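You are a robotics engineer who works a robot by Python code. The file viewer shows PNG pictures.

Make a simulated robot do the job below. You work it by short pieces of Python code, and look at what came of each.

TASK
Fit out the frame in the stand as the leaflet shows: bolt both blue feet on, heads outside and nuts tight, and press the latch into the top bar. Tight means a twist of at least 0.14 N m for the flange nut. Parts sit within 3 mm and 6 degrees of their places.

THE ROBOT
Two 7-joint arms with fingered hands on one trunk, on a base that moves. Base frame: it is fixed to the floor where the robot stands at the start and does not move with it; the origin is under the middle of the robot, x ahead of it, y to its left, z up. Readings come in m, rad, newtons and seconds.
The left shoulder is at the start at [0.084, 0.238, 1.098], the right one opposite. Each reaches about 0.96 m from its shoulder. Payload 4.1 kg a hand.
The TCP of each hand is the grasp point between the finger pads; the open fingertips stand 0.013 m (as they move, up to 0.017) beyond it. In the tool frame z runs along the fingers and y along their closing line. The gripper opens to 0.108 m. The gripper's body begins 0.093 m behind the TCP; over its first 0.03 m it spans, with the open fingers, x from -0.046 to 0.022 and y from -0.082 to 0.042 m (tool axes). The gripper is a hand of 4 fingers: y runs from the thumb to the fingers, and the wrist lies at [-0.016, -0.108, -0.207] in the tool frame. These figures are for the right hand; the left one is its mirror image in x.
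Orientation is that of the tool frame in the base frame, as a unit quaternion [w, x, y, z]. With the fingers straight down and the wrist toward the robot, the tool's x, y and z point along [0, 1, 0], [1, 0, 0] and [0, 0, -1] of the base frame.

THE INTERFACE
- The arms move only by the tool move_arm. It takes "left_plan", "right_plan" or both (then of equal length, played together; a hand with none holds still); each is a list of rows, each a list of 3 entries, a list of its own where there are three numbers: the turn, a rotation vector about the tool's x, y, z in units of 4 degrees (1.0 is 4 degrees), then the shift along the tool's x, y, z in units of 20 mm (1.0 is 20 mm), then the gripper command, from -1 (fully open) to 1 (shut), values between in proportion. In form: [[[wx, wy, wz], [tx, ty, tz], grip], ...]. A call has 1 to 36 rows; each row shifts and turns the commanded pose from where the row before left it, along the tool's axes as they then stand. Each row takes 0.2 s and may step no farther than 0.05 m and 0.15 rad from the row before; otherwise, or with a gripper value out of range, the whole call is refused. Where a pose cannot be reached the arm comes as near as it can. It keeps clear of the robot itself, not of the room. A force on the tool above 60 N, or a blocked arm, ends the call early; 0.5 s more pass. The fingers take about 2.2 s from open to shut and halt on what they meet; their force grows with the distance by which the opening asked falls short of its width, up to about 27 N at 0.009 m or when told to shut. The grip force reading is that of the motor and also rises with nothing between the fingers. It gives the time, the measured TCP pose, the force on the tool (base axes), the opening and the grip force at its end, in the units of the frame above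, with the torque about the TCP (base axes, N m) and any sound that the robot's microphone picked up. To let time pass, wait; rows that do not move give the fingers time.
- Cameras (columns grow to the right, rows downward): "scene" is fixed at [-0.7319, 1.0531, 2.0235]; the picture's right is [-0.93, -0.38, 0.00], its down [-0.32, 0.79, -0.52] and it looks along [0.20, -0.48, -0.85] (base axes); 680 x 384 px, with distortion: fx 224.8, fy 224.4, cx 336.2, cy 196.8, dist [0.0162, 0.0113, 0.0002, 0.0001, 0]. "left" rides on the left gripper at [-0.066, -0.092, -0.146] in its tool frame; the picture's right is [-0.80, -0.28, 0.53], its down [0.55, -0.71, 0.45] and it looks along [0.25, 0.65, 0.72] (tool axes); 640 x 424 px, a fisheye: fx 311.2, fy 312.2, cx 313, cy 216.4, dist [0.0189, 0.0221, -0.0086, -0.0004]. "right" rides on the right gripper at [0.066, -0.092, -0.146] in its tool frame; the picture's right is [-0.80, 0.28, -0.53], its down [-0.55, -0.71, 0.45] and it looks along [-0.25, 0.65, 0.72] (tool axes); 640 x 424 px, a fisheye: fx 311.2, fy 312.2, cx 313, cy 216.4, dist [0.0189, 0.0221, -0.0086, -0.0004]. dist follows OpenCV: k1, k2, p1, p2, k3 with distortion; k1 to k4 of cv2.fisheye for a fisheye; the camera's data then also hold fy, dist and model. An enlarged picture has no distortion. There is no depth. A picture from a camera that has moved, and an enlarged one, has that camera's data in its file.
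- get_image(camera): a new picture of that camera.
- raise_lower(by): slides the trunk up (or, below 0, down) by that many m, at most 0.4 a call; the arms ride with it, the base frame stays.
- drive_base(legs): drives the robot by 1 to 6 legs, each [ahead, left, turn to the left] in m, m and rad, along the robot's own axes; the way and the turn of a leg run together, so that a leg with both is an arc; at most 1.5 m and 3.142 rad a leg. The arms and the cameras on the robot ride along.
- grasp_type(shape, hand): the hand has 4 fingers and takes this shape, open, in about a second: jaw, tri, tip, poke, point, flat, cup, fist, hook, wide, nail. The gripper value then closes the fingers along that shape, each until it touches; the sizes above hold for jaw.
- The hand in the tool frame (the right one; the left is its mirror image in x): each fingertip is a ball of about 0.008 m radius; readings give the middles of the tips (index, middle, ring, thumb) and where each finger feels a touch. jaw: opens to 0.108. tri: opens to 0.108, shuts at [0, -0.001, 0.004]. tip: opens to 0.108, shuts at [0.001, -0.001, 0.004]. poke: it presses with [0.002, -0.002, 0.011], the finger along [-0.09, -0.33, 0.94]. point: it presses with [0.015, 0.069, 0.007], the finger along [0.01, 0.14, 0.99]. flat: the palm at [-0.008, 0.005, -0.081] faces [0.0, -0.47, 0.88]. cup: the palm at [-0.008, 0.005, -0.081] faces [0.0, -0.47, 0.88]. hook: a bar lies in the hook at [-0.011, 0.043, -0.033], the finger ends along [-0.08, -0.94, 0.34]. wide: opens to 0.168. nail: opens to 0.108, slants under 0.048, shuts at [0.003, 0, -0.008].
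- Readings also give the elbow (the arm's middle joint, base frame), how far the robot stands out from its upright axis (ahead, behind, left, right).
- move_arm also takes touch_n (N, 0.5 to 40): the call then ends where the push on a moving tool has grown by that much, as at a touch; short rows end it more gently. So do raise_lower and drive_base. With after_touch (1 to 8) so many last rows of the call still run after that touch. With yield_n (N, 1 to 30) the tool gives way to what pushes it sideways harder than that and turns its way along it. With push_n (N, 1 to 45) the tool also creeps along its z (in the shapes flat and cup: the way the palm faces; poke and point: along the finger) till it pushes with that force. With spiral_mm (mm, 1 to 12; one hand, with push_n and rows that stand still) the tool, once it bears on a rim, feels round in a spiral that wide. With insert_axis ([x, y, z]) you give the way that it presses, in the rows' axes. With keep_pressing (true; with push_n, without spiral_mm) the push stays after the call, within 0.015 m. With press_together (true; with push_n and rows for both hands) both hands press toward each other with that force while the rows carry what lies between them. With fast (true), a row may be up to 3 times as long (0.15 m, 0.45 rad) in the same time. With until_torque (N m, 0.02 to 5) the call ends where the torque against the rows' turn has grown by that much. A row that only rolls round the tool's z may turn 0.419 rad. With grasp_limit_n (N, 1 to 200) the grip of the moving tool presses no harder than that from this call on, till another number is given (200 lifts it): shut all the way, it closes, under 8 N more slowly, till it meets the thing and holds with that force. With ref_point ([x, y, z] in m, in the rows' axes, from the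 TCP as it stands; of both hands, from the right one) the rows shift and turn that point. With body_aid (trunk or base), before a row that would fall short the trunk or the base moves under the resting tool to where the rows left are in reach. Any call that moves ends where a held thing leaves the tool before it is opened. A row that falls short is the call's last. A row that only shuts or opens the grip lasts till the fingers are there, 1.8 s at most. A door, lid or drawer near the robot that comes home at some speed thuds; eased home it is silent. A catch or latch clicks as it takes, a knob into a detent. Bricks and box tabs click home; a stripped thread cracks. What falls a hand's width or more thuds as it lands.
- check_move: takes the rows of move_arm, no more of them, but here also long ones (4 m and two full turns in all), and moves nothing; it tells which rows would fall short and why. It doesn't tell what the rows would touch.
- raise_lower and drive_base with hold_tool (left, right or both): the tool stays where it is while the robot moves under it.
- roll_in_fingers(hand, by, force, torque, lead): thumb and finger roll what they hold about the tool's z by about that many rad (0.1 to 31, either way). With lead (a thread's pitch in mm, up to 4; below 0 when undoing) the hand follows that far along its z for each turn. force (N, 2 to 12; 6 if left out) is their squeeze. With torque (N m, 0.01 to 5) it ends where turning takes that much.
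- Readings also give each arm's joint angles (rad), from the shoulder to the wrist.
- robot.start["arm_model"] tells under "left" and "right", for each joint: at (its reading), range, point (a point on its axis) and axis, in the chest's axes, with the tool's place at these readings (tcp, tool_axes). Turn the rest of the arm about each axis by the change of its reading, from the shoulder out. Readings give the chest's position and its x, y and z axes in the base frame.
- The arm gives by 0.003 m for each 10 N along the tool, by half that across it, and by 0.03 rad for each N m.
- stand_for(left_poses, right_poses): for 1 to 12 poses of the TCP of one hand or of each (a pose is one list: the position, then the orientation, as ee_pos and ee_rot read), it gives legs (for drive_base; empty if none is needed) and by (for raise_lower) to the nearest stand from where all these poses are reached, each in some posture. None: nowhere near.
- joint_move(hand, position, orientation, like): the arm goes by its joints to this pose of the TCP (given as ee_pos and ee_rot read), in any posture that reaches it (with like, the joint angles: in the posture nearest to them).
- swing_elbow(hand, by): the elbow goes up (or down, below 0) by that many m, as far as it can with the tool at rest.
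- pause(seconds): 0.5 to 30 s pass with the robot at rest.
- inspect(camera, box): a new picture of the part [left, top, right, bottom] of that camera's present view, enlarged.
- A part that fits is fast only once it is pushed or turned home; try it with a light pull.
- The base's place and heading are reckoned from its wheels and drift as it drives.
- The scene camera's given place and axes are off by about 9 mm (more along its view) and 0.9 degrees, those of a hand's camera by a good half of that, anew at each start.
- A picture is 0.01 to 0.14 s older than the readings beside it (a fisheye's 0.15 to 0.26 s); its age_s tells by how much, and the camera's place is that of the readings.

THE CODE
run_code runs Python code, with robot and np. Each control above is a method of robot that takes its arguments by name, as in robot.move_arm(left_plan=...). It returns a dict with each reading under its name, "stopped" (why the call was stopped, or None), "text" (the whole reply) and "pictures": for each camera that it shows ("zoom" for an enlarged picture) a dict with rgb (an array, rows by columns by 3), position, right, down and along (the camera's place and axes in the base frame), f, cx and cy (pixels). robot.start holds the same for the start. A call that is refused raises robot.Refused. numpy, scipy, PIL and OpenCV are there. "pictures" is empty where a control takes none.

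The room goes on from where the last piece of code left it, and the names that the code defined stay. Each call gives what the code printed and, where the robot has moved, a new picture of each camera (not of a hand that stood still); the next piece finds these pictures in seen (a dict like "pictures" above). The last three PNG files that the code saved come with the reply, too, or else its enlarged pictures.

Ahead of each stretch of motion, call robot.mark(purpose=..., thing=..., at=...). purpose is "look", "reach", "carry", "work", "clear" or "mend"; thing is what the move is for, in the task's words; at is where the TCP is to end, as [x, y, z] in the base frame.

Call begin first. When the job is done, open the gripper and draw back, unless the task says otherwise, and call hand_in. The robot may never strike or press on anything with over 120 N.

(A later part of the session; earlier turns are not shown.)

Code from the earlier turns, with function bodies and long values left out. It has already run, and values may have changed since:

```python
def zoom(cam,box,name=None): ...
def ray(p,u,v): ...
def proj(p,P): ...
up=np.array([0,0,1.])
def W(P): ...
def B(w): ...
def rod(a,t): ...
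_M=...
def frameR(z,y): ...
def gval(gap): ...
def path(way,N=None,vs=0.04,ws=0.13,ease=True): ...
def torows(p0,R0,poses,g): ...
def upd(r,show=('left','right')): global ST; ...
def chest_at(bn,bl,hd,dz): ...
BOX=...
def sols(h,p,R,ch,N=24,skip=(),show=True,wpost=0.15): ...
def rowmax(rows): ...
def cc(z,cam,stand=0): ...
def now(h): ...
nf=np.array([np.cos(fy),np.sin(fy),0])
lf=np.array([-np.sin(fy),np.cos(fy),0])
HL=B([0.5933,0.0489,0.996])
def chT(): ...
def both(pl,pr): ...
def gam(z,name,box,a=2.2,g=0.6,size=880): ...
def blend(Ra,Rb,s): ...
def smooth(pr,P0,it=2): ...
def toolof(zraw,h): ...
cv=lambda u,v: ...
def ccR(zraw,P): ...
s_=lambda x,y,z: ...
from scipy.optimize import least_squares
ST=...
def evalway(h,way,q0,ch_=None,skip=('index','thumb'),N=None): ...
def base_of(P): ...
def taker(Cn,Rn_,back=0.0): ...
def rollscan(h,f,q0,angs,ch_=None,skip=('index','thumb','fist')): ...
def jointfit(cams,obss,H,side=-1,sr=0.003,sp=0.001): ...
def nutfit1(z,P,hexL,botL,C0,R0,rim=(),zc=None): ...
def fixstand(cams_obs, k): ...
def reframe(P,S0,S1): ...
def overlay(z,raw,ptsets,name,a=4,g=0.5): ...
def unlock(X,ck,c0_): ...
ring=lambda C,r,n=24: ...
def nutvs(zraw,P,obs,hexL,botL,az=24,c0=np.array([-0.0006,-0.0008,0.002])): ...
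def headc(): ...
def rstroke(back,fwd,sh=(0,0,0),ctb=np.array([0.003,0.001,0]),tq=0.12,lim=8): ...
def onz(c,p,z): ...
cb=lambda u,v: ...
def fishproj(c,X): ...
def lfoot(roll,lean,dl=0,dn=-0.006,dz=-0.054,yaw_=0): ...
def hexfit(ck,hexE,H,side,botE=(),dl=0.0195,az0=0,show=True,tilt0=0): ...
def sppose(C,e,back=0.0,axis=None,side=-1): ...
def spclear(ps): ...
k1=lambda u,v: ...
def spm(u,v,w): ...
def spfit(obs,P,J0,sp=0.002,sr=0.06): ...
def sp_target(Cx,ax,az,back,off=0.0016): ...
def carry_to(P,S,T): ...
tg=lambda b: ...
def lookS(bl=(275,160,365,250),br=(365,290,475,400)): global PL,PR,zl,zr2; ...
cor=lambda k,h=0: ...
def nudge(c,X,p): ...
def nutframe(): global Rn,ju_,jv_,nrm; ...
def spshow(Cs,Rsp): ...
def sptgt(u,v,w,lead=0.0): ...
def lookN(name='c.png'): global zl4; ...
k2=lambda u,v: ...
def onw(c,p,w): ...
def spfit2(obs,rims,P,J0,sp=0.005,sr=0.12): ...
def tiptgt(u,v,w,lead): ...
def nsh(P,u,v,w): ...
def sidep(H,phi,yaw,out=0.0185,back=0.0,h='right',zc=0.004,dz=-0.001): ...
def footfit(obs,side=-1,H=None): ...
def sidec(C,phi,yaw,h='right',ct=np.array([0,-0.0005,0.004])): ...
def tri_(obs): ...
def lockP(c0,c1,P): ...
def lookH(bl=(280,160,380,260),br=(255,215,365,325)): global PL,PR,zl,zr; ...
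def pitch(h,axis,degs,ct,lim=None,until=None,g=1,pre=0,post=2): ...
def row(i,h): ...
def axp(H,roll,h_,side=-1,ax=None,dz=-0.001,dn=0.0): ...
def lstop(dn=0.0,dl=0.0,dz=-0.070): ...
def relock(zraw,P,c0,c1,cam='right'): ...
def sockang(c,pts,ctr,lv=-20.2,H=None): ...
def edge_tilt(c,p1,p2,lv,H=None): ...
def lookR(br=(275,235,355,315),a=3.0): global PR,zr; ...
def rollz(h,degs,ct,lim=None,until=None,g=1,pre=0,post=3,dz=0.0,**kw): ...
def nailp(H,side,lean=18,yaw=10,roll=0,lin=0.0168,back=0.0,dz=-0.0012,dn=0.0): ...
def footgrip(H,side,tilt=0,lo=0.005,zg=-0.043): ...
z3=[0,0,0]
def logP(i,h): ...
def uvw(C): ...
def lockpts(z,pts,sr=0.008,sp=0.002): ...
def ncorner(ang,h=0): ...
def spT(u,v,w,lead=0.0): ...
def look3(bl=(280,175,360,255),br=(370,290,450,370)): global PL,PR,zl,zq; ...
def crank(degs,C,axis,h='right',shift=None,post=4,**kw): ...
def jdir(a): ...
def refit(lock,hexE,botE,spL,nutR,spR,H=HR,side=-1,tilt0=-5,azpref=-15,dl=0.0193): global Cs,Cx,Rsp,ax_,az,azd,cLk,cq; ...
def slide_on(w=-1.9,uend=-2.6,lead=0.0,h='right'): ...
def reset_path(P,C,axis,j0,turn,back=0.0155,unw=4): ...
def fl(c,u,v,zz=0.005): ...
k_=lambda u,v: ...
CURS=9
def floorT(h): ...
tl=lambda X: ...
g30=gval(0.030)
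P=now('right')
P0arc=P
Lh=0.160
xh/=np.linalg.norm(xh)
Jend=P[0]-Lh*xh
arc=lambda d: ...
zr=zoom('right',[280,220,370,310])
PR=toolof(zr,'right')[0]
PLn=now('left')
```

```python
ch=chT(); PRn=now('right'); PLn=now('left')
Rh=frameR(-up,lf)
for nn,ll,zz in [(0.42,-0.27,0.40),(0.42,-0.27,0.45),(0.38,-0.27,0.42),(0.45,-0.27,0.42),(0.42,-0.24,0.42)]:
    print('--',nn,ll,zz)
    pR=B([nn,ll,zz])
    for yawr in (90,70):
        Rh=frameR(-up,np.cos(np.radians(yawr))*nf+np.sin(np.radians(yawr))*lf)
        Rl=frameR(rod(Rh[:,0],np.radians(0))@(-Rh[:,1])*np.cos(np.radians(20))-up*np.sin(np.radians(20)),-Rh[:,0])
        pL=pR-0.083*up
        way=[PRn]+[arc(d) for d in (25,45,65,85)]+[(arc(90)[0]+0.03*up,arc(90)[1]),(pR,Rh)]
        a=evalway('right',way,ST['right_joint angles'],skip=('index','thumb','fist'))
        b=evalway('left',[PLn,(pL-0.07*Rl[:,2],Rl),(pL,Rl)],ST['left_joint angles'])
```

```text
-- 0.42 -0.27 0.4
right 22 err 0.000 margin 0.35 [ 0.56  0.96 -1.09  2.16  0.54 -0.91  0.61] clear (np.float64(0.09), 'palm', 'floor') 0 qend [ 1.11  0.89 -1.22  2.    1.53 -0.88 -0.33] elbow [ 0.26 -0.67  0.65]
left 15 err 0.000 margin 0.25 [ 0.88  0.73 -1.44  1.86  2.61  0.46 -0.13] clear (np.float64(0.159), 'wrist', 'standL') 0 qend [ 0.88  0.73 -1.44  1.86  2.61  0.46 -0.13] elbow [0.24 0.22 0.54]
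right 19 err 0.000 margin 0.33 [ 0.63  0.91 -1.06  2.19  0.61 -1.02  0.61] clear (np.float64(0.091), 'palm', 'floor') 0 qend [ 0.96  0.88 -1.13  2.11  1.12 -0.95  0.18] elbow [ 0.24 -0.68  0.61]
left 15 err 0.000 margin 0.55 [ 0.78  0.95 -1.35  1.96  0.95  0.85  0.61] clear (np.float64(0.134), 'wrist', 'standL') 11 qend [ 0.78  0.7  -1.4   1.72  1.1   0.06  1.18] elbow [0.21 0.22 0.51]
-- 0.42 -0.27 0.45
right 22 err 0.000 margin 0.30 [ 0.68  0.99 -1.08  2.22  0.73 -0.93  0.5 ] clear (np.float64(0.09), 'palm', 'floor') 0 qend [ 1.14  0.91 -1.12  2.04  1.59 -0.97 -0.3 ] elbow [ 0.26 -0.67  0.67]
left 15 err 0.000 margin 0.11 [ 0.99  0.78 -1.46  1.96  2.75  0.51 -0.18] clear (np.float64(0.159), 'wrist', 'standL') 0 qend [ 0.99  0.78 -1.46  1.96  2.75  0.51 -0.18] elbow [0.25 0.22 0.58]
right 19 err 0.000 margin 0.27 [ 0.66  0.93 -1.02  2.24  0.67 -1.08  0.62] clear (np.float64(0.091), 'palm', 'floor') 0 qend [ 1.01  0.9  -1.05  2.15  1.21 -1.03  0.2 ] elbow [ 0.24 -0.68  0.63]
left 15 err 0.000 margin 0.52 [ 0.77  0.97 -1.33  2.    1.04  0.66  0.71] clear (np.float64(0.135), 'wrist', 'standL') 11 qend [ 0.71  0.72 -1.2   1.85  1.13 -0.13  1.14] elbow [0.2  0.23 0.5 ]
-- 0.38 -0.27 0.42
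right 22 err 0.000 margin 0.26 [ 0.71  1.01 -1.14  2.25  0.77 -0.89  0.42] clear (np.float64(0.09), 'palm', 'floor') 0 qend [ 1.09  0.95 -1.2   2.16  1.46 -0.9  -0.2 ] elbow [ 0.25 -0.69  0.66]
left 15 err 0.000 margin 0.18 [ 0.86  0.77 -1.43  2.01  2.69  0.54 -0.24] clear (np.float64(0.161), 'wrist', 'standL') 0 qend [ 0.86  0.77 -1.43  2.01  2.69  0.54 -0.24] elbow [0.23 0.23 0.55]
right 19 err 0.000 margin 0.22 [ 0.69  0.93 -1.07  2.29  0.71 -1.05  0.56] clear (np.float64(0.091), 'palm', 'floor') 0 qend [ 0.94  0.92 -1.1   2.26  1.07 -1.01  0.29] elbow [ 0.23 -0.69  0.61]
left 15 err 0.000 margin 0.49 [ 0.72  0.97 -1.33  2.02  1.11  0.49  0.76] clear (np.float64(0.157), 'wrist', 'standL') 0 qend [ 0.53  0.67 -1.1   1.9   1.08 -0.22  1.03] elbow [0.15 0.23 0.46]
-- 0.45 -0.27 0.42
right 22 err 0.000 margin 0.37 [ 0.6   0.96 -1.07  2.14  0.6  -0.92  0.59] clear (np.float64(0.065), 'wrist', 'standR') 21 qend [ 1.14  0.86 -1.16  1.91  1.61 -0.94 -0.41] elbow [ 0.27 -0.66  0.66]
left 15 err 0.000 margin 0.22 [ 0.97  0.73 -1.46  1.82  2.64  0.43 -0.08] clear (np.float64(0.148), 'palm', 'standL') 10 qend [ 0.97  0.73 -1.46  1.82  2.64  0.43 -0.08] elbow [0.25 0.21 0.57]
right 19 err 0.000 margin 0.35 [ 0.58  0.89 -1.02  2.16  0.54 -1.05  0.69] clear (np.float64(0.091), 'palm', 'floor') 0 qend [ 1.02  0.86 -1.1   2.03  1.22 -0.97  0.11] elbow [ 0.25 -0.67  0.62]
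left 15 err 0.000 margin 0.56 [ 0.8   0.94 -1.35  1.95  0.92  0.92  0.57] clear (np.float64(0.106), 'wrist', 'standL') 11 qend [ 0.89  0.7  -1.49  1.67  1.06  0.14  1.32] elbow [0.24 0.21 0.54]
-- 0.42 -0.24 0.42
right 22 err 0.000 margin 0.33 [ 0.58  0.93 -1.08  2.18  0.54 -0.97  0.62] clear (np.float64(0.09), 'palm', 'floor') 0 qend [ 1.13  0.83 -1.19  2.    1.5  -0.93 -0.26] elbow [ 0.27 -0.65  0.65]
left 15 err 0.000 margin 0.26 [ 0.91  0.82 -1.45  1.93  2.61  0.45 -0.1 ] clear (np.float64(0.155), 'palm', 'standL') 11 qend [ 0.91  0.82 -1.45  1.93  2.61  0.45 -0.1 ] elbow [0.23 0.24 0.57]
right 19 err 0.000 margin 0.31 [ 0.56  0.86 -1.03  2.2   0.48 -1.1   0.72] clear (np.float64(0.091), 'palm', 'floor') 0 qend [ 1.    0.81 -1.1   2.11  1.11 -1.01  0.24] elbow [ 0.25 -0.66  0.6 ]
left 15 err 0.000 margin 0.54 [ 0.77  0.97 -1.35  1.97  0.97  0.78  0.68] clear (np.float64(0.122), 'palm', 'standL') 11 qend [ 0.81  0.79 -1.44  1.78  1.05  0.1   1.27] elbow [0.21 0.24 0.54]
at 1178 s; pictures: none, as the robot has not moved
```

```python
def lsp(e,phi=70,r=0.058,back=0.0,H=None):
    H=HL if H is None else H
    h=np.cos(np.radians(e))*nf-np.sin(np.radians(e))*up; m=np.cross(lf,h)
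    z=np.cos(np.radians(phi))*h+np.sin(np.radians(phi))*m; j=np.cos(np.radians(16))*h+np.sin(np.radians(16))*m
    S=H-0.0177*lf-0.001*up-(0.0026+back)*j
    return S-r*h-0.004*z,frameR(z,-lf)
def rfoot(roll,lean,dl=0,dn=-0.002,dz=-0.054,yaw_=0):
    R=rod(up,np.radians(-yaw_))@frameR(lf*np.cos(np.radians(lean))+up*np.sin(np.radians(lean)),up*np.cos(np.radians(roll))+nf*np.sin(np.radians(roll)))
    return HL+dn*nf+dz*up-(0.009+dl)*lf-R@np.array([0,-0.001,0.0105]),R
print(W(chT()[0]),ST['trunk travel left (down, up)'])
for dz in (0.0,0.1,0.2):
    c_=chest_at(0.011,-0.21,0,dz); print('dz',dz,W(c_[0]).round(3))
    for e in (-35,25):
        print(' e',e); sols('left',*lsp(e),c_,skip=('index','thumb'))
    print(' brake'); sols('right',*rfoot(12,5),c_,skip=('index','thumb'))
```

```text
[-0.1295 -0.2122  0.7142] [-0.222, 0.718]
dz 0.0 [ 0.016 -0.21   1.093]
 e -35
    [ 0.52  1.59 -0.52  2.24 -1.66  0.44  2.11] m 0.27 elbow [0.18 0.4  1.12] (np.float64(0.042), 'fist', 'footL')
    [-0.69  2.32  0.38  2.17 -1.6  -0.22  2.32] m 0.24 elbow [0.2  0.32 1.31] (np.float64(0.042), 'fist', 'footL')
    [ 1.36  1.74 -1.79  2.44 -0.23 -0.2   0.57] m 0.08 elbow [0.18 0.39 1.2 ] (np.float64(0.042), 'fist', 'footL')
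    [ 2.2   1.62 -2.32  2.36 -2.64  0.15 -2.97] m 0.03 elbow [0.2  0.35 1.28] (np.float64(0.042), 'fist', 'footL')
 e 25
    [ 1.21  1.3  -0.95  1.62 -0.92  1.43  2.19] m 0.58 elbow [0.32 0.34 1.14] (np.float64(0.008), 'palm', 'legL')
    [ 1.33  1.38 -0.92  1.95  2.29 -1.32 -0.64] m 0.56 elbow [0.3  0.34 1.18] (np.float64(0.008), 'palm', 'legL')
    [ 1.07  1.24 -0.54  1.96  2.15 -1.5  -0.51] m 0.51 elbow [0.32 0.34 1.11] (np.float64(0.008), 'palm', 'legL')
 brake
    [ 0.81  0.15 -1.12  1.32  0.56  0.79  0.58] m 0.55 elbow [ 0.38 -0.44  0.84] (np.float64(0.017), 'fist', 'legL')
    [ 1.06  0.24 -1.23  1.05 -2.39 -1.   -2.39] m 0.47 elbow [ 0.44 -0.45  0.92] (np.float64(0.017), 'fist', 'legL')
    [ 0.7   0.04 -0.93  1.23  0.2   0.77  0.82] m 0.45 elbow [ 0.35 -0.41  0.81] (np.float64(0.017), 'fist', 'legL')
    [ 0.55 -0.18 -0.24  1.36  2.24 -0.88 -1.45] m 0.22 elbow [ 0.3  -0.35  0.79] (np.float64(0.017), 'fist', 'legL')
dz 0.1 [ 0.016 -0.21   1.193]
 e -35
    [ 0.1   1.02 -0.1   2.18 -1.86  0.8   1.79] m 0.34 elbow [0.14 0.35 1.  ] (np.float64(0.042), 'fist', 'footL')
    [ 0.54  1.53 -1.12  2.37 -0.16 -0.29  0.24] m 0.14 elbow [0.18 0.4  1.18] (np.float64(0.042), 'fist', 'footL')
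    [ 0.35  1.45 -0.87  2.43  0.18 -0.38 -0.13] m 0.08 elbow [0.17 0.4  1.14] (np.float64(0.042), 'fist', 'footL')
    [ 0.18  1.32 -0.6   2.48  0.5  -0.53 -0.49] m 0.03 elbow [0.15 0.39 1.09] (np.float64(0.042), 'fist', 'footL')
 e 25
    [ 1.31  1.36 -1.41  1.7  -0.81  1.12  1.97] m 0.82 elbow [0.31 0.34 1.26] (np.float64(0.008), 'palm', 'legL')
    [ 1.05  1.28 -1.    1.66 -0.99  1.28  2.1 ] m 0.73 elbow [0.31 0.35 1.2 ] (np.float64(0.008), 'palm', 'legL')
    [ 0.85  1.17 -0.52  2.02  1.98 -1.43 -0.57] m 0.49 elbow [0.31 0.34 1.14] (np.float64(0.008), 'palm', 'legL')
    [ 2.08 -0.1   2.33  2.04  1.41  1.86  0.19] m 0.15 elbow [ 0.43 -0.15  1.34] (np.float64(0.008), 'palm', 'legL')
 brake
    [ 0.76  0.03 -1.19  0.95  0.47  1.08  0.65] m 0.43 elbow [ 0.36 -0.4   0.92] (np.float64(0.017), 'fist', 'legL')
    [ 0.55 -0.26 -0.08  1.03  2.22 -1.17 -1.65] m 0.15 elbow [ 0.29 -0.33  0.89] (np.float64(0.017), 'fist', 'legL')
    [ 0.9   0.07 -1.05  0.75 -2.75 -1.17 -2.24] m 0.11 elbow [ 0.4  -0.4   0.96] (np.float64(0.017), 'fist', 'legL')
dz 0.2 [ 0.016 -0.21   1.293]
 e -35
    [ 0.05  1.06 -0.37  2.04 -1.86  0.48  1.64] m 0.48 elbow [0.13 0.36 1.1 ] (np.float64(0.042), 'fist', 'footL')
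    [ 0.58  1.4  -1.32  2.09 -0.96 -0.22  0.95] m 0.43 elbow [0.21 0.39 1.24] (np.float64(0.042), 'fist', 'footL')
    [ 0.36  1.34 -1.1   2.16 -0.49 -0.22  0.37] m 0.36 elbow [0.18 0.39 1.2 ] (np.float64(0.042), 'fist', 'footL')
    [ 0.19  1.25 -0.89  2.25  0.02 -0.31 -0.22] m 0.26 elbow [0.15 0.38 1.16] (np.float64(0.042), 'fist', 'footL')
 e 25
    [ 1.06  1.27 -1.29  1.65 -0.95  1.05  1.92] m 0.86 elbow [0.32 0.34 1.29] (np.float64(0.008), 'palm', 'legL')
    [ 0.72  1.12 -0.62  2.01  1.83 -1.32 -0.67] m 0.51 elbow [0.3  0.34 1.2 ] (np.float64(0.008), 'palm', 'legL')
 brake
    none
at 1178 s; pictures: none, as the robot has not moved
```

```python
print(_M['left']['rng'].round(2).tolist())
def hov(nn,ll,zz,yawr,tilt=20):
    pR=B([nn,ll,zz]); Rh=frameR(-up,np.cos(np.radians(yawr))*nf+np.sin(np.radians(yawr))*lf)
    Rl=frameR(-Rh[:,1]*np.cos(np.radians(tilt))-up*np.sin(np.radians(tilt)),-Rh[:,0]); return (pR,Rh),(pR+Rh@np.array([0.002,0,0.083])-0.004*Rl[:,2],Rl)
ch=chT()
for yawr in (60,75,90,105,120):
    Ph,Pl=hov(0.42,-0.27,0.42,yawr); print(yawr); sols('left',*Pl,ch)
```

```text
[[-1.15, 2.97], [-0.4, 2.57], [-2.57, 2.57], [0.03, 2.51], [-2.86, 2.86], [-2.01, 2.01], [-3.0, 3.0]]
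60
    [ 0.98  0.71 -1.68  1.57  0.59  0.36  1.8 ] m 0.88 elbow [0.26 0.2  0.57] (np.float64(0.115), 'wrist', 'standL')
    [ 0.6   0.57 -0.85  1.65  1.82 -0.6   0.3 ] m 0.86 elbow [0.18 0.19 0.46] (np.float64(0.12), 'wrist', 'standL')
    [ 0.84  0.68 -1.48  1.46  0.06  0.4   2.22] m 0.79 elbow [0.23 0.2  0.52] (np.float64(0.119), 'wrist', 'standL')
    [ 1.2   0.66 -1.73  1.35 -2.67 -0.51 -0.99] m 0.19 elbow [0.3  0.16 0.63] (np.float64(0.081), 'wrist', 'standL')
75
    [ 0.61  0.68 -1.25  1.72  0.3  -0.01  1.87] m 0.79 elbow [0.17 0.22 0.47] (np.float64(0.176), 'wrist', 'standL')
    [ 0.56  0.66 -1.12  1.81  0.83 -0.16  1.31] m 0.70 elbow [0.16 0.22 0.46] (np.float64(0.175), 'wrist', 'standL')
    [ 0.43  0.55 -0.86  1.84  1.11 -0.4   0.91] m 0.68 elbow [0.12 0.19 0.42] (np.float64(0.176), 'wrist', 'standL')
    [ 1.05  0.74 -1.6   1.49 -2.23 -0.28 -1.48] m 0.63 elbow [0.27 0.2  0.59] (np.float64(0.122), 'wrist', 'standL')
90
    [ 0.4   0.57 -1.07  1.75 -0.27 -0.23  2.29] m 0.72 elbow [0.11 0.2  0.41] (np.float64(0.204), 'index', 'standR')
    [ 0.46  0.61 -0.87  1.64 -2.19  0.19 -2.  ] m 0.67 elbow [0.13 0.21 0.43] (np.float64(0.19), 'wrist', 'standL')
    [ 0.23  0.4  -0.8   1.88  0.39 -0.43  1.41] m 0.63 elbow [0.05 0.15 0.37] (np.float64(0.204), 'index', 'standR')
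    [ 0.77  0.73 -1.47  1.62 -1.21 -0.33 -2.66] m 0.34 elbow [0.21 0.23 0.51] (np.float64(0.204), 'index', 'standR')
105
    [ 0.07  0.22 -0.74  1.87 -0.13 -0.5   1.71] m 0.62 elbow [-0.01  0.09  0.34] (np.float64(0.211), 'index', 'standR')
    [-0.02  0.05 -0.59  1.92  0.11 -0.58  1.28] m 0.45 elbow [-0.04  0.03  0.33] (np.float64(0.211), 'index', 'standR')
    [ 0.16  0.34 -0.52  1.82 -2.74  0.47 -1.81] m 0.12 elbow [0.03 0.14 0.36] (np.float64(0.211), 'index', 'standR')
    [ 0.66  0.68 -1.18  1.98  2.82  0.72 -0.5 ] m 0.04 elbow [0.18 0.22 0.48] (np.float64(0.211), 'index', 'standR')
120
    [ 0.09  0.22 -0.87  1.79 -0.75 -0.66  2.36] m 0.62 elbow [-0.01  0.09  0.34] (np.float64(0.217), 'index', 'standR')
    [-0.13 -0.1  -0.62  1.83 -0.47 -0.51  1.68] m 0.30 elbow [-0.08 -0.03  0.33] (np.float64(0.217), 'index', 'standR')
    [ 0.46  0.52 -1.02  2.03  2.71  0.99 -0.64] m 0.15 elbow [0.13 0.18 0.42] (np.float64(0.217), 'index', 'standR')
    [ 0.84  0.57 -1.76  1.82 -0.67 -1.22 -2.97] m 0.03 elbow [0.23 0.17 0.5 ] (np.float64(0.217), 'index', 'standR')
at 1178 s; pictures: none, as the robot has not moved
```

```python
Ph,Pl=hov(0.40,-0.27,0.42,68); Plpre=(Pl[0]-0.085*Pl[1][:,2],Pl[1])
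robot.mark(purpose='mend',thing='spanner',at=[float(v) for v in base_of(arc(88)[0])])
r=upd(robot.grasp_type(shape='tri',hand='left'),('right',))
PRn=now('right'); PLn=now('left')
pr=[arc(d) for d in (13,21,30,39,48,57,66,74,81,86,88)]
plall=smooth(path([PLn,Plpre],N=22),PLn,1)
rl=torows(*PLn,plall[:11],gval(0.04)); rr=torows(*PRn,pr,1.0); print(rowmax(rl),rowmax(rr))
print(robot.check_move(left_plan=torows(*PLn,plall+path([Plpre,Pl],N=4),0))['text'])
t=ST.get('right_touch'); print(t)
if t and t[0] is not None:
    r=upd(robot.move_arm(left_plan=rl,right_plan=rr))
zr=zoom('right',[260,220,400,360]); PR=toolof(zr,'right')[0]; gam(zr,'a.png',[0,0,640,640],a=1.8,g=0.6,size=960)
print(W(PR[0]),ST['right_fingertips'])
```

```text
t 1178.5 stopped: None
right W [ 0.3669 -0.2901  0.0217] F(W) [ 0.2641 -0.5833 -0.2   ] T(W) [ 0.046 -0.022 -0.01 ] gap 0.0154 gf 7.6 elbowW [ 0.0357 -0.52    0.3516] q [0.229, 0.279, -1.079, 1.248, -0.421, -0.942, 1.534]
  > right_touch: [[0.003, 0.009, -0.0076], -, -, [0.0011, -0.009, -0.0089]]
(np.float64(0.06736884342074856), np.float64(0.011353067128491098)) (np.float64(0.0011329745826482776), np.float64(0.025106910632910404))
every row is in reach
left fingertips at the last pose, as now bent (base frame): [[0.488, -0.16, 0.345], [0.49, -0.154, 0.328], [0.433, -0.08, 0.334], [0.374, -0.14, 0.331]]
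[[0.003, 0.009, -0.0076], None, None, [0.0011, -0.009, -0.0089]]
t 1182.0 stopped: None
left W [ 0.3912 -0.1688  0.4844] F(W) [-0.7771 -0.2147  0.    ] T(W) [-0.0025 -0.0097  0.02  ] gap 0.0412 gf 0.0 elbowW [0.1612 0.3076 0.5974] q [0.862, 1.004, -1.478, 1.997, 1.134, 0.646, 0.749]
right W [ 0.3498 -0.4402  0.1599] F(W) [-0.0475  0.2185 -0.3   ] T(W) [0.0025 0.0097 0.    ] gap 0.0153 gf 8.2 elbowW [-0.0084 -0.6766  0.4103] q [0.101, 0.714, -0.915, 1.901, -0.171, -1.112, 1.307]
  > right_touch: [[0.0017, 0.0095, -0.0086], -, -, [0.0021, -0.0087, -0.0098]]
  > left joints allow a turn about the tool's z of: [6.283, -3.665]
  > right joints allow a turn about the tool's z of: [1.92, -6.109]
[ 0.3597 -0.4581  0.1589] [[0.0022, 0.0138, -0.008], [-0.0086, -0.0018, -0.0624], [-0.0271, -0.0038, -0.0713], [0.0013, -0.0158, -0.0093]]
at 1182 s; pictures: scene, right, left, a.png
```

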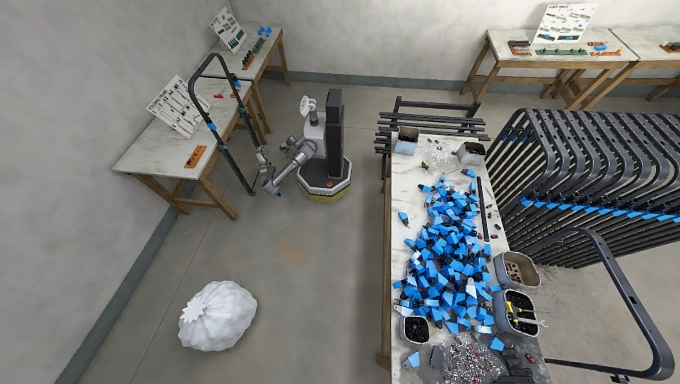

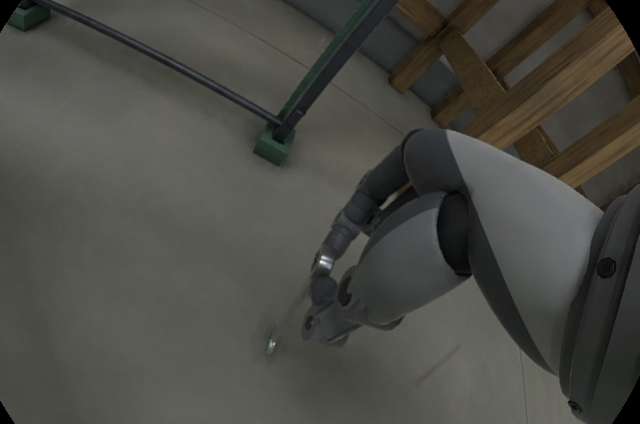

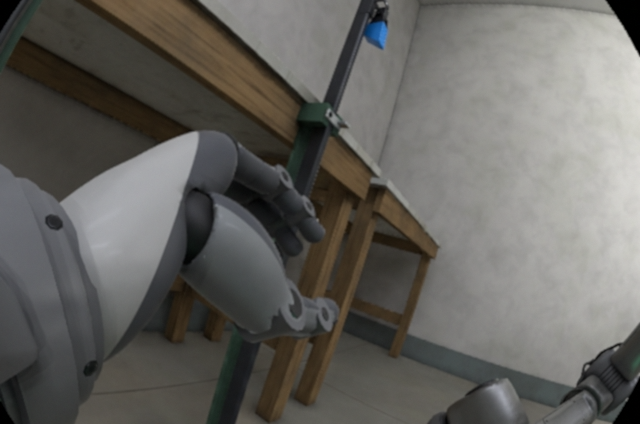

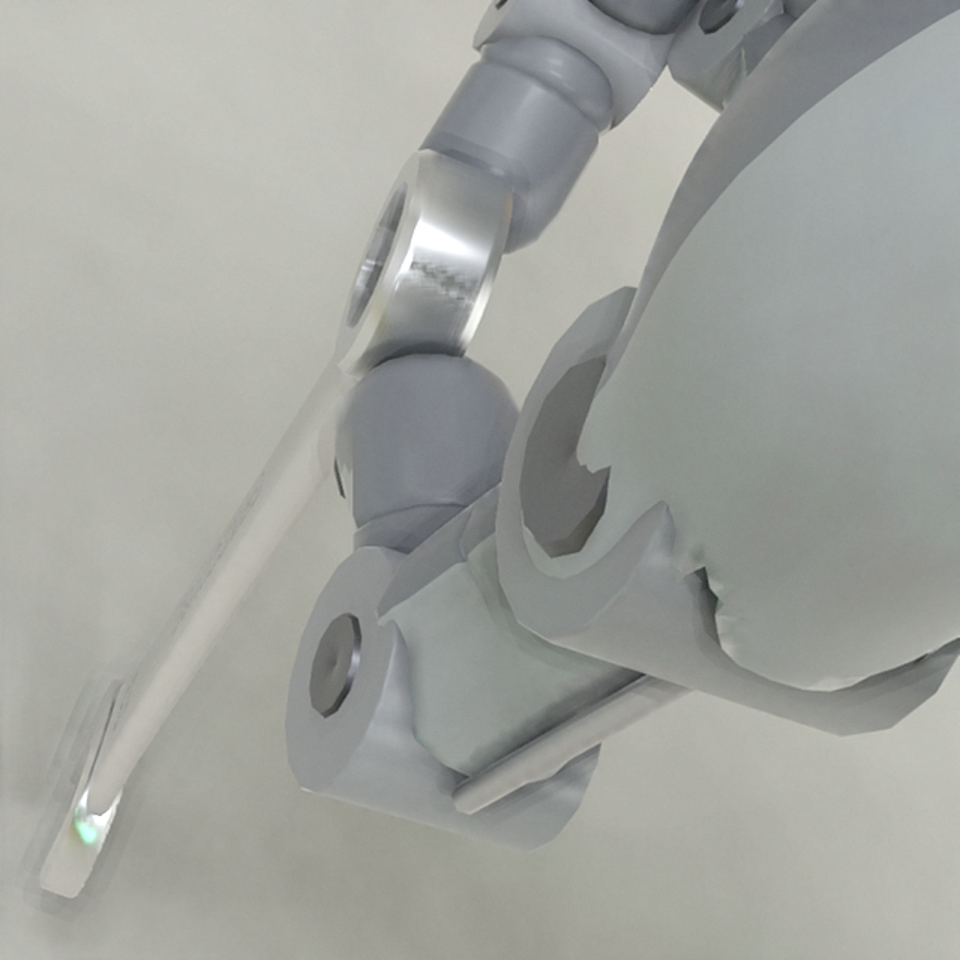

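```python
PRn=now('right'); PLn=now('left'); ch=chT()
pr=smooth(path([PRn,(PRn[0]+0.05*up+0.005*nf+0.012*lf,blend(PRn[1],Ph[1],0.15)),Ph],N=14),PRn,2)
pl=smooth(path([PLn,Plpre],N=14),PLn,1)
rl=torows(*PLn,pl,gval(0.036)); rr=torows(*PRn,pr,1.0); print(rowmax(rl),rowmax(rr),both(pl,pr))
robot.mark(purpose='mend',thing='spanner',at=base_of(Ph[0]))
r=upd(robot.move_arm(left_plan=rl,right_plan=rr))
zr=zoom('right',[240,220,400,380]); PR=toolof(zr,'right')[0]; gam(zr,'a.png',[0,0,640,640],a=1.8,g=0.6,size=960)
print(W(PR[0]),ST['right_fingertips'])
```

```text
(np.float64(0.05419324411728241), np.float64(0.009125811814188409)) (np.float64(0.1014391862294786), np.float64(0.02503502059458538)) (np.float64(0.082), 'index', 'index', 11)
t 1185.3 stopped: None
left W [ 0.4139 -0.173   0.3692] F(W) [ 0.9424 -0.7562 -0.4   ] T(W) [-0.0243 -0.0144  0.    ] gap 0.0359 gf 0.0 elbowW [0.2206 0.2709 0.6373] q [1.091, 0.922, -1.773, 1.831, 1.194, 0.354, 1.292]
right W [ 0.3845 -0.2521  0.4187] F(W) [-0.5073  0.4389 -0.5   ] T(W) [-0.0023  0.0315 -0.01  ] gap 0.0149 gf 8.2 elbowW [ 0.2331 -0.6748  0.6203] q [0.986, 0.913, -1.145, 2.211, 1.063, -0.979, 0.318]
  > right_touch: [[0.002, 0.0086, -0.0082], -, -, [0.002, -0.0085, -0.0087]]
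  > left joints allow a turn about the tool's z of: [1.92, -0.175]
  > right joints allow a turn about the tool's z of: [2.269, -3.491]
[ 0.4003 -0.2686  0.419 ] [[0.0022, 0.0138, -0.008], [-0.0086, -0.0018, -0.0624], [-0.0271, -0.0038, -0.0713], [0.0013, -0.0158, -0.0093]]
at 1185 s; pictures: scene, right, left, a.png
```

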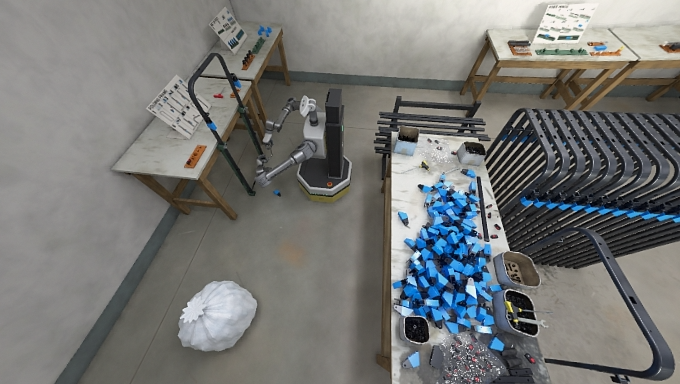

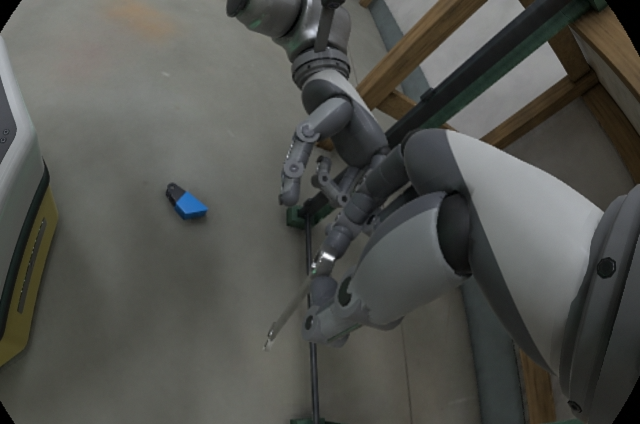

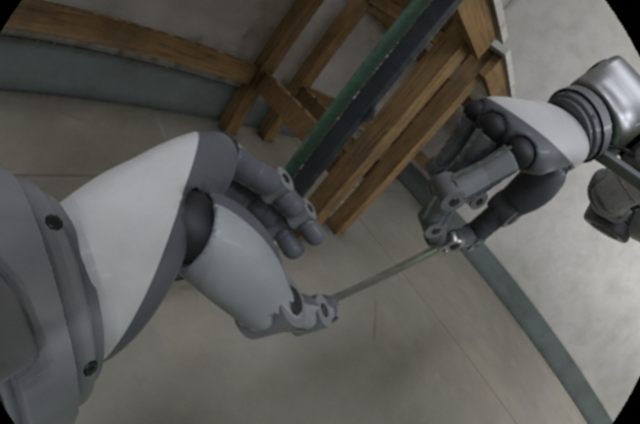

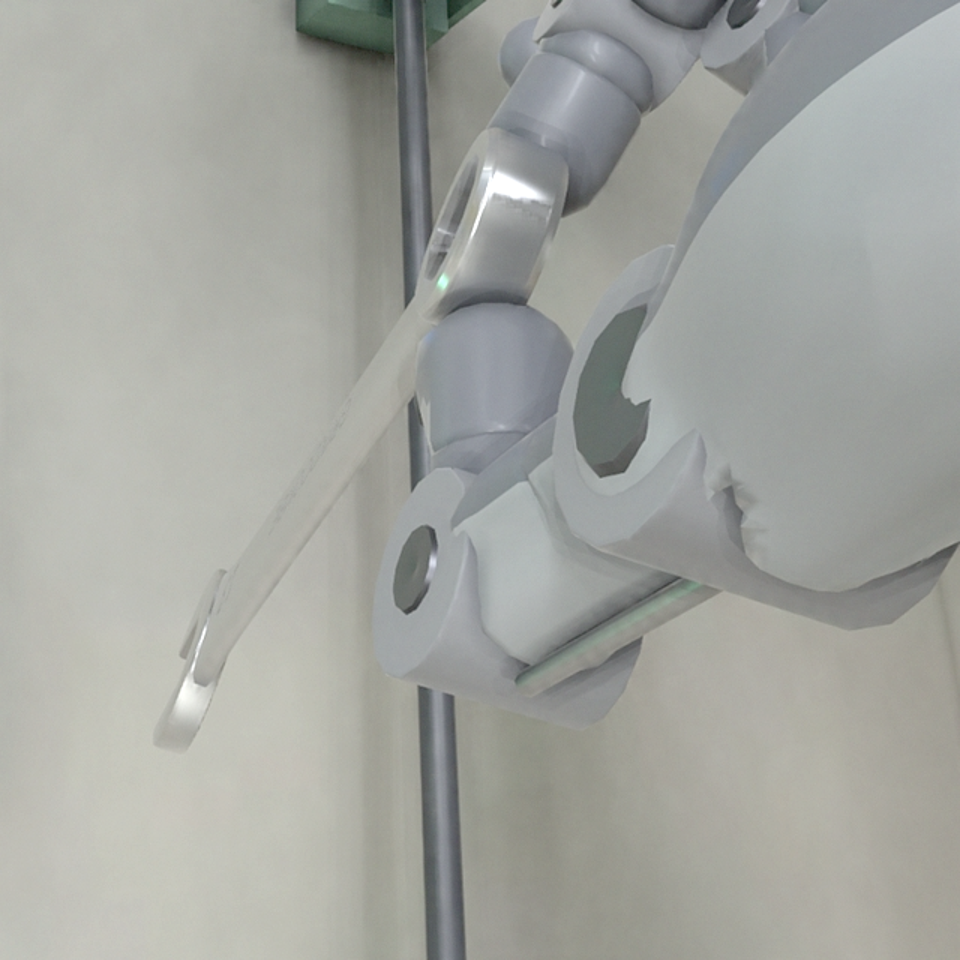

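```python
zl=zoom('left',[320,170,490,340]); PL=toolof(zl,'left')[0]; gam(zl,'b.png',[0,0,640,640],a=1.8,g=0.6,size=960)
print(W(PL[0]),W(PR[0]))
```

```text
[ 0.431  -0.1914  0.3667] [ 0.4003 -0.2686  0.419 ]
at 1185 s; pictures: b.png
```

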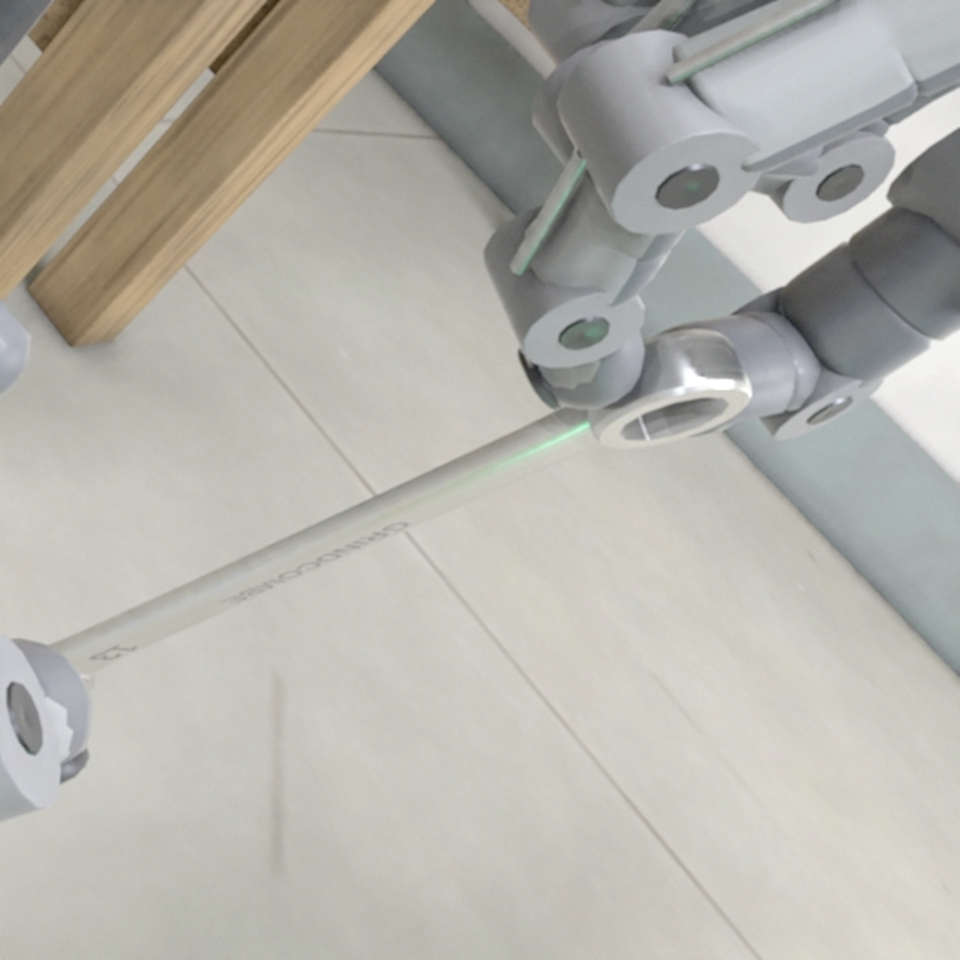

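```python
cr=ccR(zr,PR); cl=cc(zl,'left',CURS)
def linefit(obs,pts,C0,h0,sp=0.002):
    def mk(x):
        h=h0+x[3]*e1+x[4]*e2; return C0+x[:3],h/np.linalg.norm(h)
    e1=np.cross(h0,nf+0.3*lf+0.2*up); e1/=np.linalg.norm(e1); e2=np.cross(h0,e1)
    def f(x):
        C,h=mk(x); r=[]
        for c,p in obs:
            o,d=ray(c,*cv(*p)); nn=np.cross(d,h); nn/=np.linalg.norm(nn); r.append((C-o)@nn/0.0005)
        for c,p,s in pts:
            o,d=ray(c,*cv(*p)); Y=C+s*h-o; r+=list((Y-d*(Y@d))/0.001)
        return np.r_[r,x[:3]/sp]
    s=least_squares(f,np.zeros(5),x_scale=1e-3); print(s.fun.round(1)); return mk(s.x)
C0=PR[0]+PR[1]@np.array([0.005,0,-0.0085])
Cr,hh=linefit([(cl,(300,563)),(cl,(550,442)),(cl,(100,648)),(cr,(392,372)),(cr,(305,500)),(cr,(225,628))],[(cl,(668,392),0),(cr,(497,225),0)],C0,-up)
print('ring in right tool',(PR[1].T@(Cr-PR[0])*1000).round(1),'dir',(PR[1].T@hh).round(3))
for s in (0.135,0.149,0.160): print(s,((proj(cr,[Cr+s*hh])+0.5)*1.5).round(0),((proj(cl,[Cr+s*hh])+0.5)*1.5).round(0))
print('in left tool',(PL[1].T@(Cr+0.091*hh-PL[0])*1000).round(1),(PL[1].T@hh).round(3))
```

```text
[ 1.6  0.2 -0.9  0.5 -0.5  0.1  0.5 -0.1  1.  -1.2 -0.7 -1.2 -1.1  0.7 -0.3]
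ring in right tool [ 7.4  1.  -8. ] dir [-0.272 -0.082  0.959]
0.135 [[206. 657.]] [[ 82. 660.]]
0.149 [[189. 685.]] [[ 41. 679.]]
0.16 [[175. 706.]] [[ 10. 693.]]
in left tool [-5.5 18.  94. ] [0.87  0.272 0.412]
at 1185 s; pictures: none, as the robot has not moved
```

```python
Nn=np.cross(PR[1][:,1],hh); Nn/=np.linalg.norm(Nn); Nn*=np.sign(Nn@PR[1][:,0]); mm=np.cross(Nn,hh)
print('m in left tool',(PL[1].T@mm).round(2))
phi=np.radians(76); Rl=frameR(np.cos(phi)*hh+np.sin(phi)*mm,-Nn)
pin=Cr+0.079*hh; Pt=(pin-0.003*Rl[:,2],Rl)
PLn=now('left'); Pm=(Pt[0]-0.035*Rl[:,2],Rl)
pl=smooth(path([PLn,Pm,Pt],N=8),PLn,1); rl=torows(*PLn,pl,gval(0.026))
print(rowmax(rl),both(pl,[PR]*len(pl)),W(Pt[0])); print(robot.check_move(left_plan=rl)['text'])
evalway('left',[PLn,Pm,Pt],ST['left_joint angles']);
```

```text
m in left tool [-0.42 -0.02  0.91]
(np.float64(0.06453114301620462), np.float64(0.015588024991984835)) (np.float64(0.059), 'index', 'index', 6) [ 0.412  -0.2767  0.3517]
every row is in reach
left fingertips at the last pose, as now bent (base frame): [[0.469, -0.16, 0.368], [0.475, -0.158, 0.351], [0.452, -0.089, 0.334], [0.424, -0.152, 0.343]]
left 5 err 0.000 margin 0.74 [ 1.06  0.88 -1.76  1.78  1.15  0.41  1.31] clear (np.float64(0.134), 'wrist', 'standL') 0 qend [ 0.87  0.66 -1.63  1.6   1.01  0.6   1.23] elbow [0.23 0.2  0.53]
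at 1185 s; pictures: scene
```

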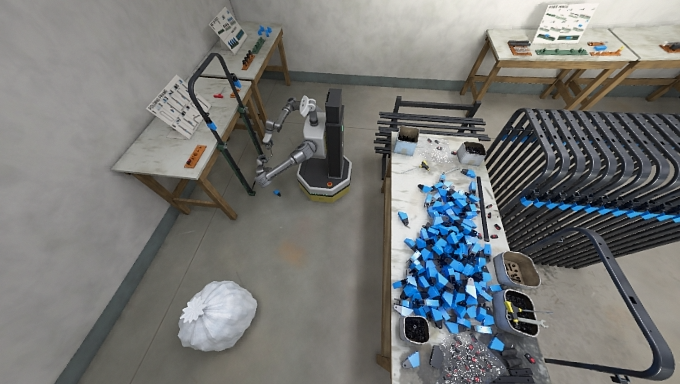

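```python
robot.mark(purpose='mend',thing='spanner',at=base_of(Pt[0]))
r=upd(robot.move_arm(left_plan=rl))
zr=zoom('right',[230,230,370,370]); PR=toolof(zr,'right')[0]; gam(zr,'a.png',[0,0,640,640],a=1.8,g=0.6,size=960)
zl=zoom('left',[260,170,440,350]); PL=toolof(zl,'left')[0]; gam(zl,'b.png',[0,0,640,640],a=1.6,g=0.7,size=960)
print(ST['left_fingertips'],W(PL[0]),W(PR[0]))
```

```text
t 1187.2 stopped: None
left W [ 0.3961 -0.2582  0.353 ] F(W) [-0.5339 -0.0703  0.1   ] T(W) [-0.0122 -0.0072  0.03  ] gap 0.0241 gf 0.0 elbowW [0.2195 0.2081 0.5441] q [0.941, 0.672, -1.719, 1.632, 1.119, 0.651, 1.145]
right W [ 0.3845 -0.2523  0.4184] F(W) [-0.5073  0.4389  0.2   ] T(W) [ 0.0291 -0.0074 -0.02  ] gap 0.0149 gf 9.1 elbowW [ 0.2346 -0.6763  0.6186] q [0.984, 0.913, -1.145, 2.211, 1.061, -0.977, 0.318]
  > right_touch: [[0.0012, 0.0082, -0.0073], -, -, [0.0013, -0.0095, -0.0079]]
  > left joints allow a turn about the tool's z of: [1.396, -3.316]
[[-0.0104, 0.0199, 0.0051], [0.0095, 0.0208, 0.0046], [0.0273, -0.0079, -0.0601], [0.0012, -0.0221, 0.0031]] [ 0.4118 -0.2761  0.3517] [ 0.4002 -0.2687  0.4188]
at 1187 s; pictures: scene, left, a.png, b.png
```

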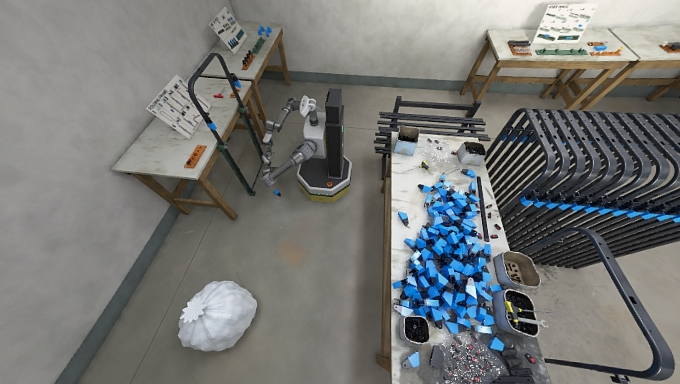

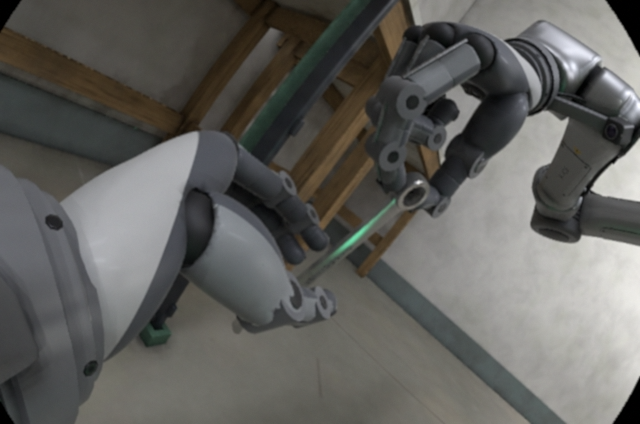

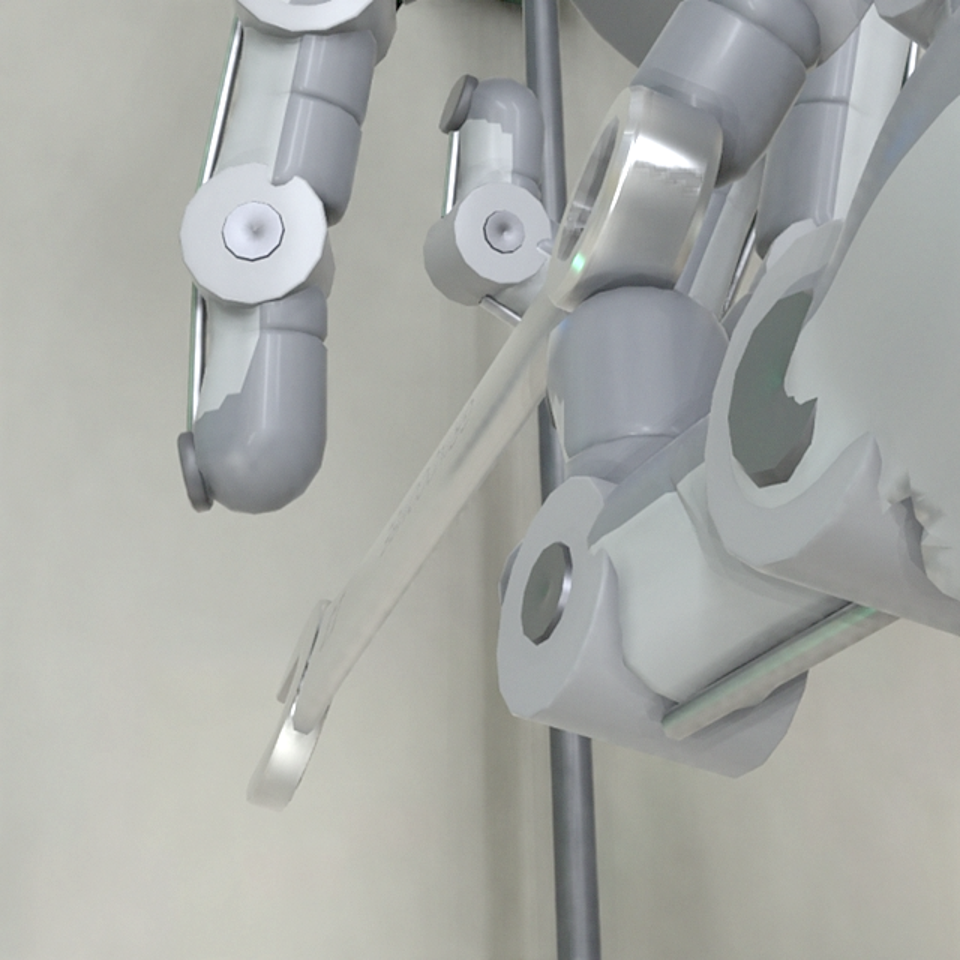

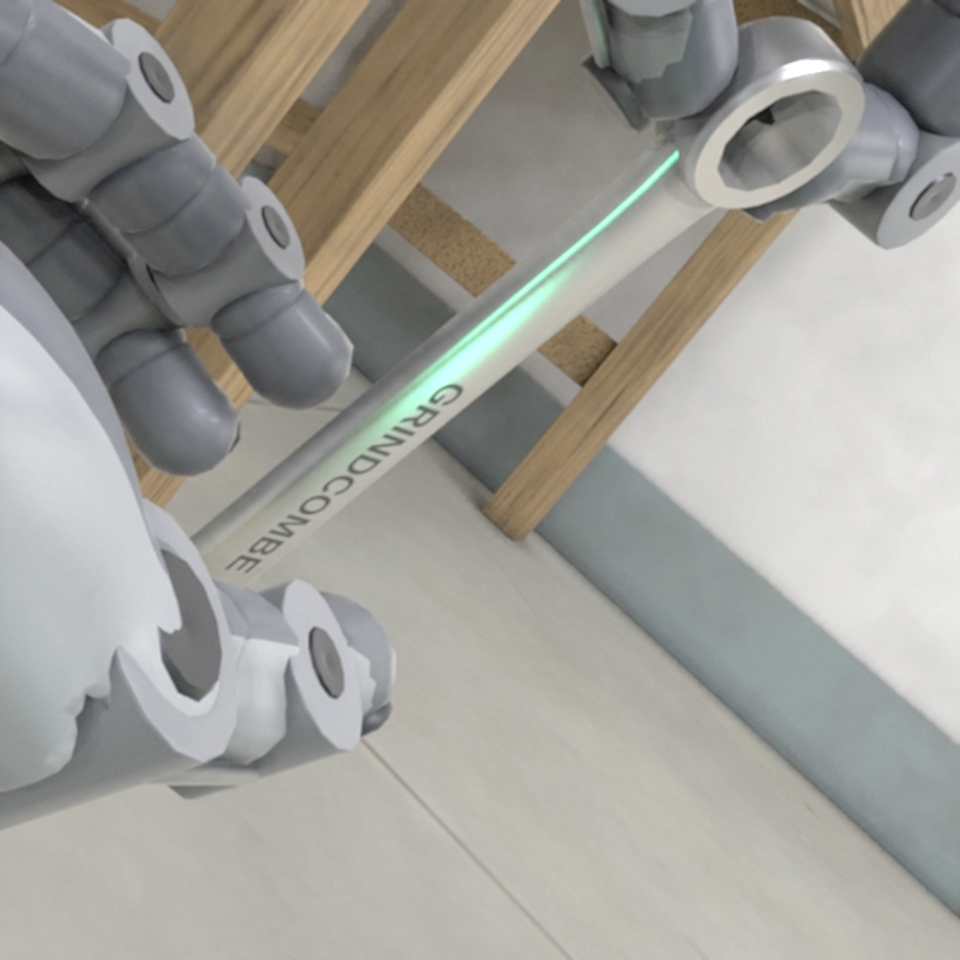

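```python
cr=ccR(zr,PR); cl=cc(zl,'left',CURS); tl=np.array(ST['left_fingertips']); tr=np.array(ST['right_fingertips'])
px=lambda c,X:((proj(c,X)+0.5)*1.5-0.5).round(0)
print('left tips in right cam',px(cr,[PL[0]+PL[1]@t for t in tl]).tolist())
print('left tips in left cam',px(cl,[PL[0]+PL[1]@t for t in tl]).tolist())
print('right tips in left cam',px(cl,[PR[0]+PR[1]@t for t in tr[[0,3]]]).tolist())
print('right tips in right cam',px(cr,[PR[0]+PR[1]@t for t in tr[[0,3]]]).tolist())
Cr,hh=linefit([(cl,(500,331)),(cl,(300,497)),(cr,(497,395)),(cr,(420,520)),(cr,(350,630))],[(cl,(769,116),0),(cr,(637,195),0)],Cr,hh)
print('ring in right tool',(PR[1].T@(Cr-PR[0])*1000).round(1),'dir',(PR[1].T@hh).round(3))
print('in left tool',(PL[1].T@(Cr+0.079*hh-PL[0])*1000).round(1),(PL[1].T@hh).round(3))
```

```text
left tips in right cam [[569.0, 601.0], [539.0, 622.0], [480.0, 142.0], [237.0, 467.0]]
left tips in left cam [[303.0, 358.0], [185.0, 426.0], [-255.0, 512.0], [320.0, 668.0]]
right tips in left cam [[662.0, 21.0], [783.0, 122.0]]
right tips in right cam [[699.0, 123.0], [637.0, 390.0]]
[ 0.8 -0.4  0.2  0.2 -0.2  1.4  0.8  1.3 -1.4 -1.1 -1.5 -0.6 -0.5  0.2]
ring in right tool [ 8.5 -0.  -8.6] dir [-0.281 -0.085  0.956]
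in left tool [-0.9  0.2  4.7] [0.97  0.003 0.244]
at 1187 s; pictures: none, as the robot has not moved
```

```python
def pr_(c,X,p,d0=0): o,d=ray(c,*cv(*p)); Y=X-o-d0; return list((Y-d*(Y@d))/0.0007)
e1=np.cross(hh,nf); e1/=np.linalg.norm(e1); e2=np.cross(hh,e1)
def f(x):
    dd=x[5:8]; C=Cr+x[:3]; h=hh+x[3]*e1+x[4]*e2; h/=np.linalg.norm(h); r=[]
    for c,p,d0 in [(cl,(500,331),0),(cl,(300,497),0),(cr,(497,395),dd),(cr,(420,520),dd),(cr,(350,630),dd)]:
        o,d=ray(c,*cv(*p)); nn=np.cross(d,h); nn/=np.linalg.norm(nn); r.append((C-o-d0)@nn/0.0005)
    r+=pr_(cl,C,(769,116))+pr_(cr,C,(637,195),dd)+pr_(cr,PL[0]+PL[1]@tl[3],(260,448),dd)+pr_(cl,PR[0]+dd+PR[1]@tr[0],(677,58))
    r+=list((PR[1].T@(C-PR[0]-dd)-np.array([0.0063,-0.0005,-0.0085]))/0.0012)
    return np.r_[r,dd/0.004]
s=least_squares(f,np.zeros(8),x_scale=1e-3); x=s.x; print(s.fun.round(1)); C2=Cr+x[:3]; h2=hh+x[3]*e1+x[4]*e2; h2/=np.linalg.norm(h2)
print('offset in left tool',(PL[1].T@x[5:8]*1000).round(1),'W',(W(x[5:8])*1000).round(1),'handle in left tool',(PL[1].T@(C2+0.079*h2-PL[0])*1000).round(1),(PL[1].T@h2).round(3))
```

```text
[-0.4  0.2 -1.  -0.1  0.4  0.2  0.1  0.  -0.5 -0.5 -0.6  0.4  0.2  0.2  0.5  0.3  0.3  0.8  1.4 -0.6 -0.5 -0.7 -0.4]
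offset in left tool [ 0.8 -2.   3.2] W [-2.6 -2.2 -1.8] handle in left tool [ 0.6 -0.7  3.1] [0.98  0.001 0.199]
at 1187 s; pictures: none, as the robot has not moved
```

```python
r=upd(robot.move_arm(left_plan=[[z3,z3,1.0]]*5,grasp_limit_n=20))
zr=zoom('right',[230,230,370,370]); PR=toolof(zr,'right')[0]; gam(zr,'a.png',[0,0,640,640],a=1.8,g=0.6,size=960)
zl=zoom('left',[260,170,440,350]); PL=toolof(zl,'left')[0]; gam(zl,'b.png',[0,0,640,640],a=1.6,g=0.7,size=960)
print(ST['left_fingertips'],W(PL[0]),W(PR[0]))
```

```text
t 1189.3 stopped: None
left W [ 0.3963 -0.258   0.3532] F(W) [-0.2907  0.0741 -0.4   ] T(W) [-0.0048  0.0219  0.    ] gap 0.0 gf 20.2 elbowW [0.2195 0.2081 0.5441] q [0.941, 0.674, -1.717, 1.634, 1.119, 0.649, 1.143]
right W [ 0.3845 -0.2523  0.4185] F(W) [-0.2869  0.8987 -0.9   ] T(W) [ 0.0144 -0.0243 -0.01  ] gap 0.0149 gf 8.4 elbowW [ 0.2346 -0.6763  0.6186] q [0.983, 0.913, -1.145, 2.213, 1.061, -0.977, 0.319]
  > left_touch: [[-0.0099, 0.0015, 0.0045], [0.0111, 0.0005, 0.0032], -, [-0.0012, -0.003, 0.0033]]
  > right_touch: [[0.0021, 0.0092, -0.0086], -, -, [0.0013, -0.0079, -0.0093]]
  > left joints allow a turn about the tool's z of: [1.396, -3.316]
[[-0.0099, 0.0055, 0.0051], [0.0109, 0.0059, 0.003], [0.0271, -0.0068, -0.0692], [-0.001, -0.0092, 0.0028]] [ 0.412  -0.2757  0.3519] [ 0.4002 -0.2687  0.4188]
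at 1189 s; pictures: scene, left, a.png, b.png
```

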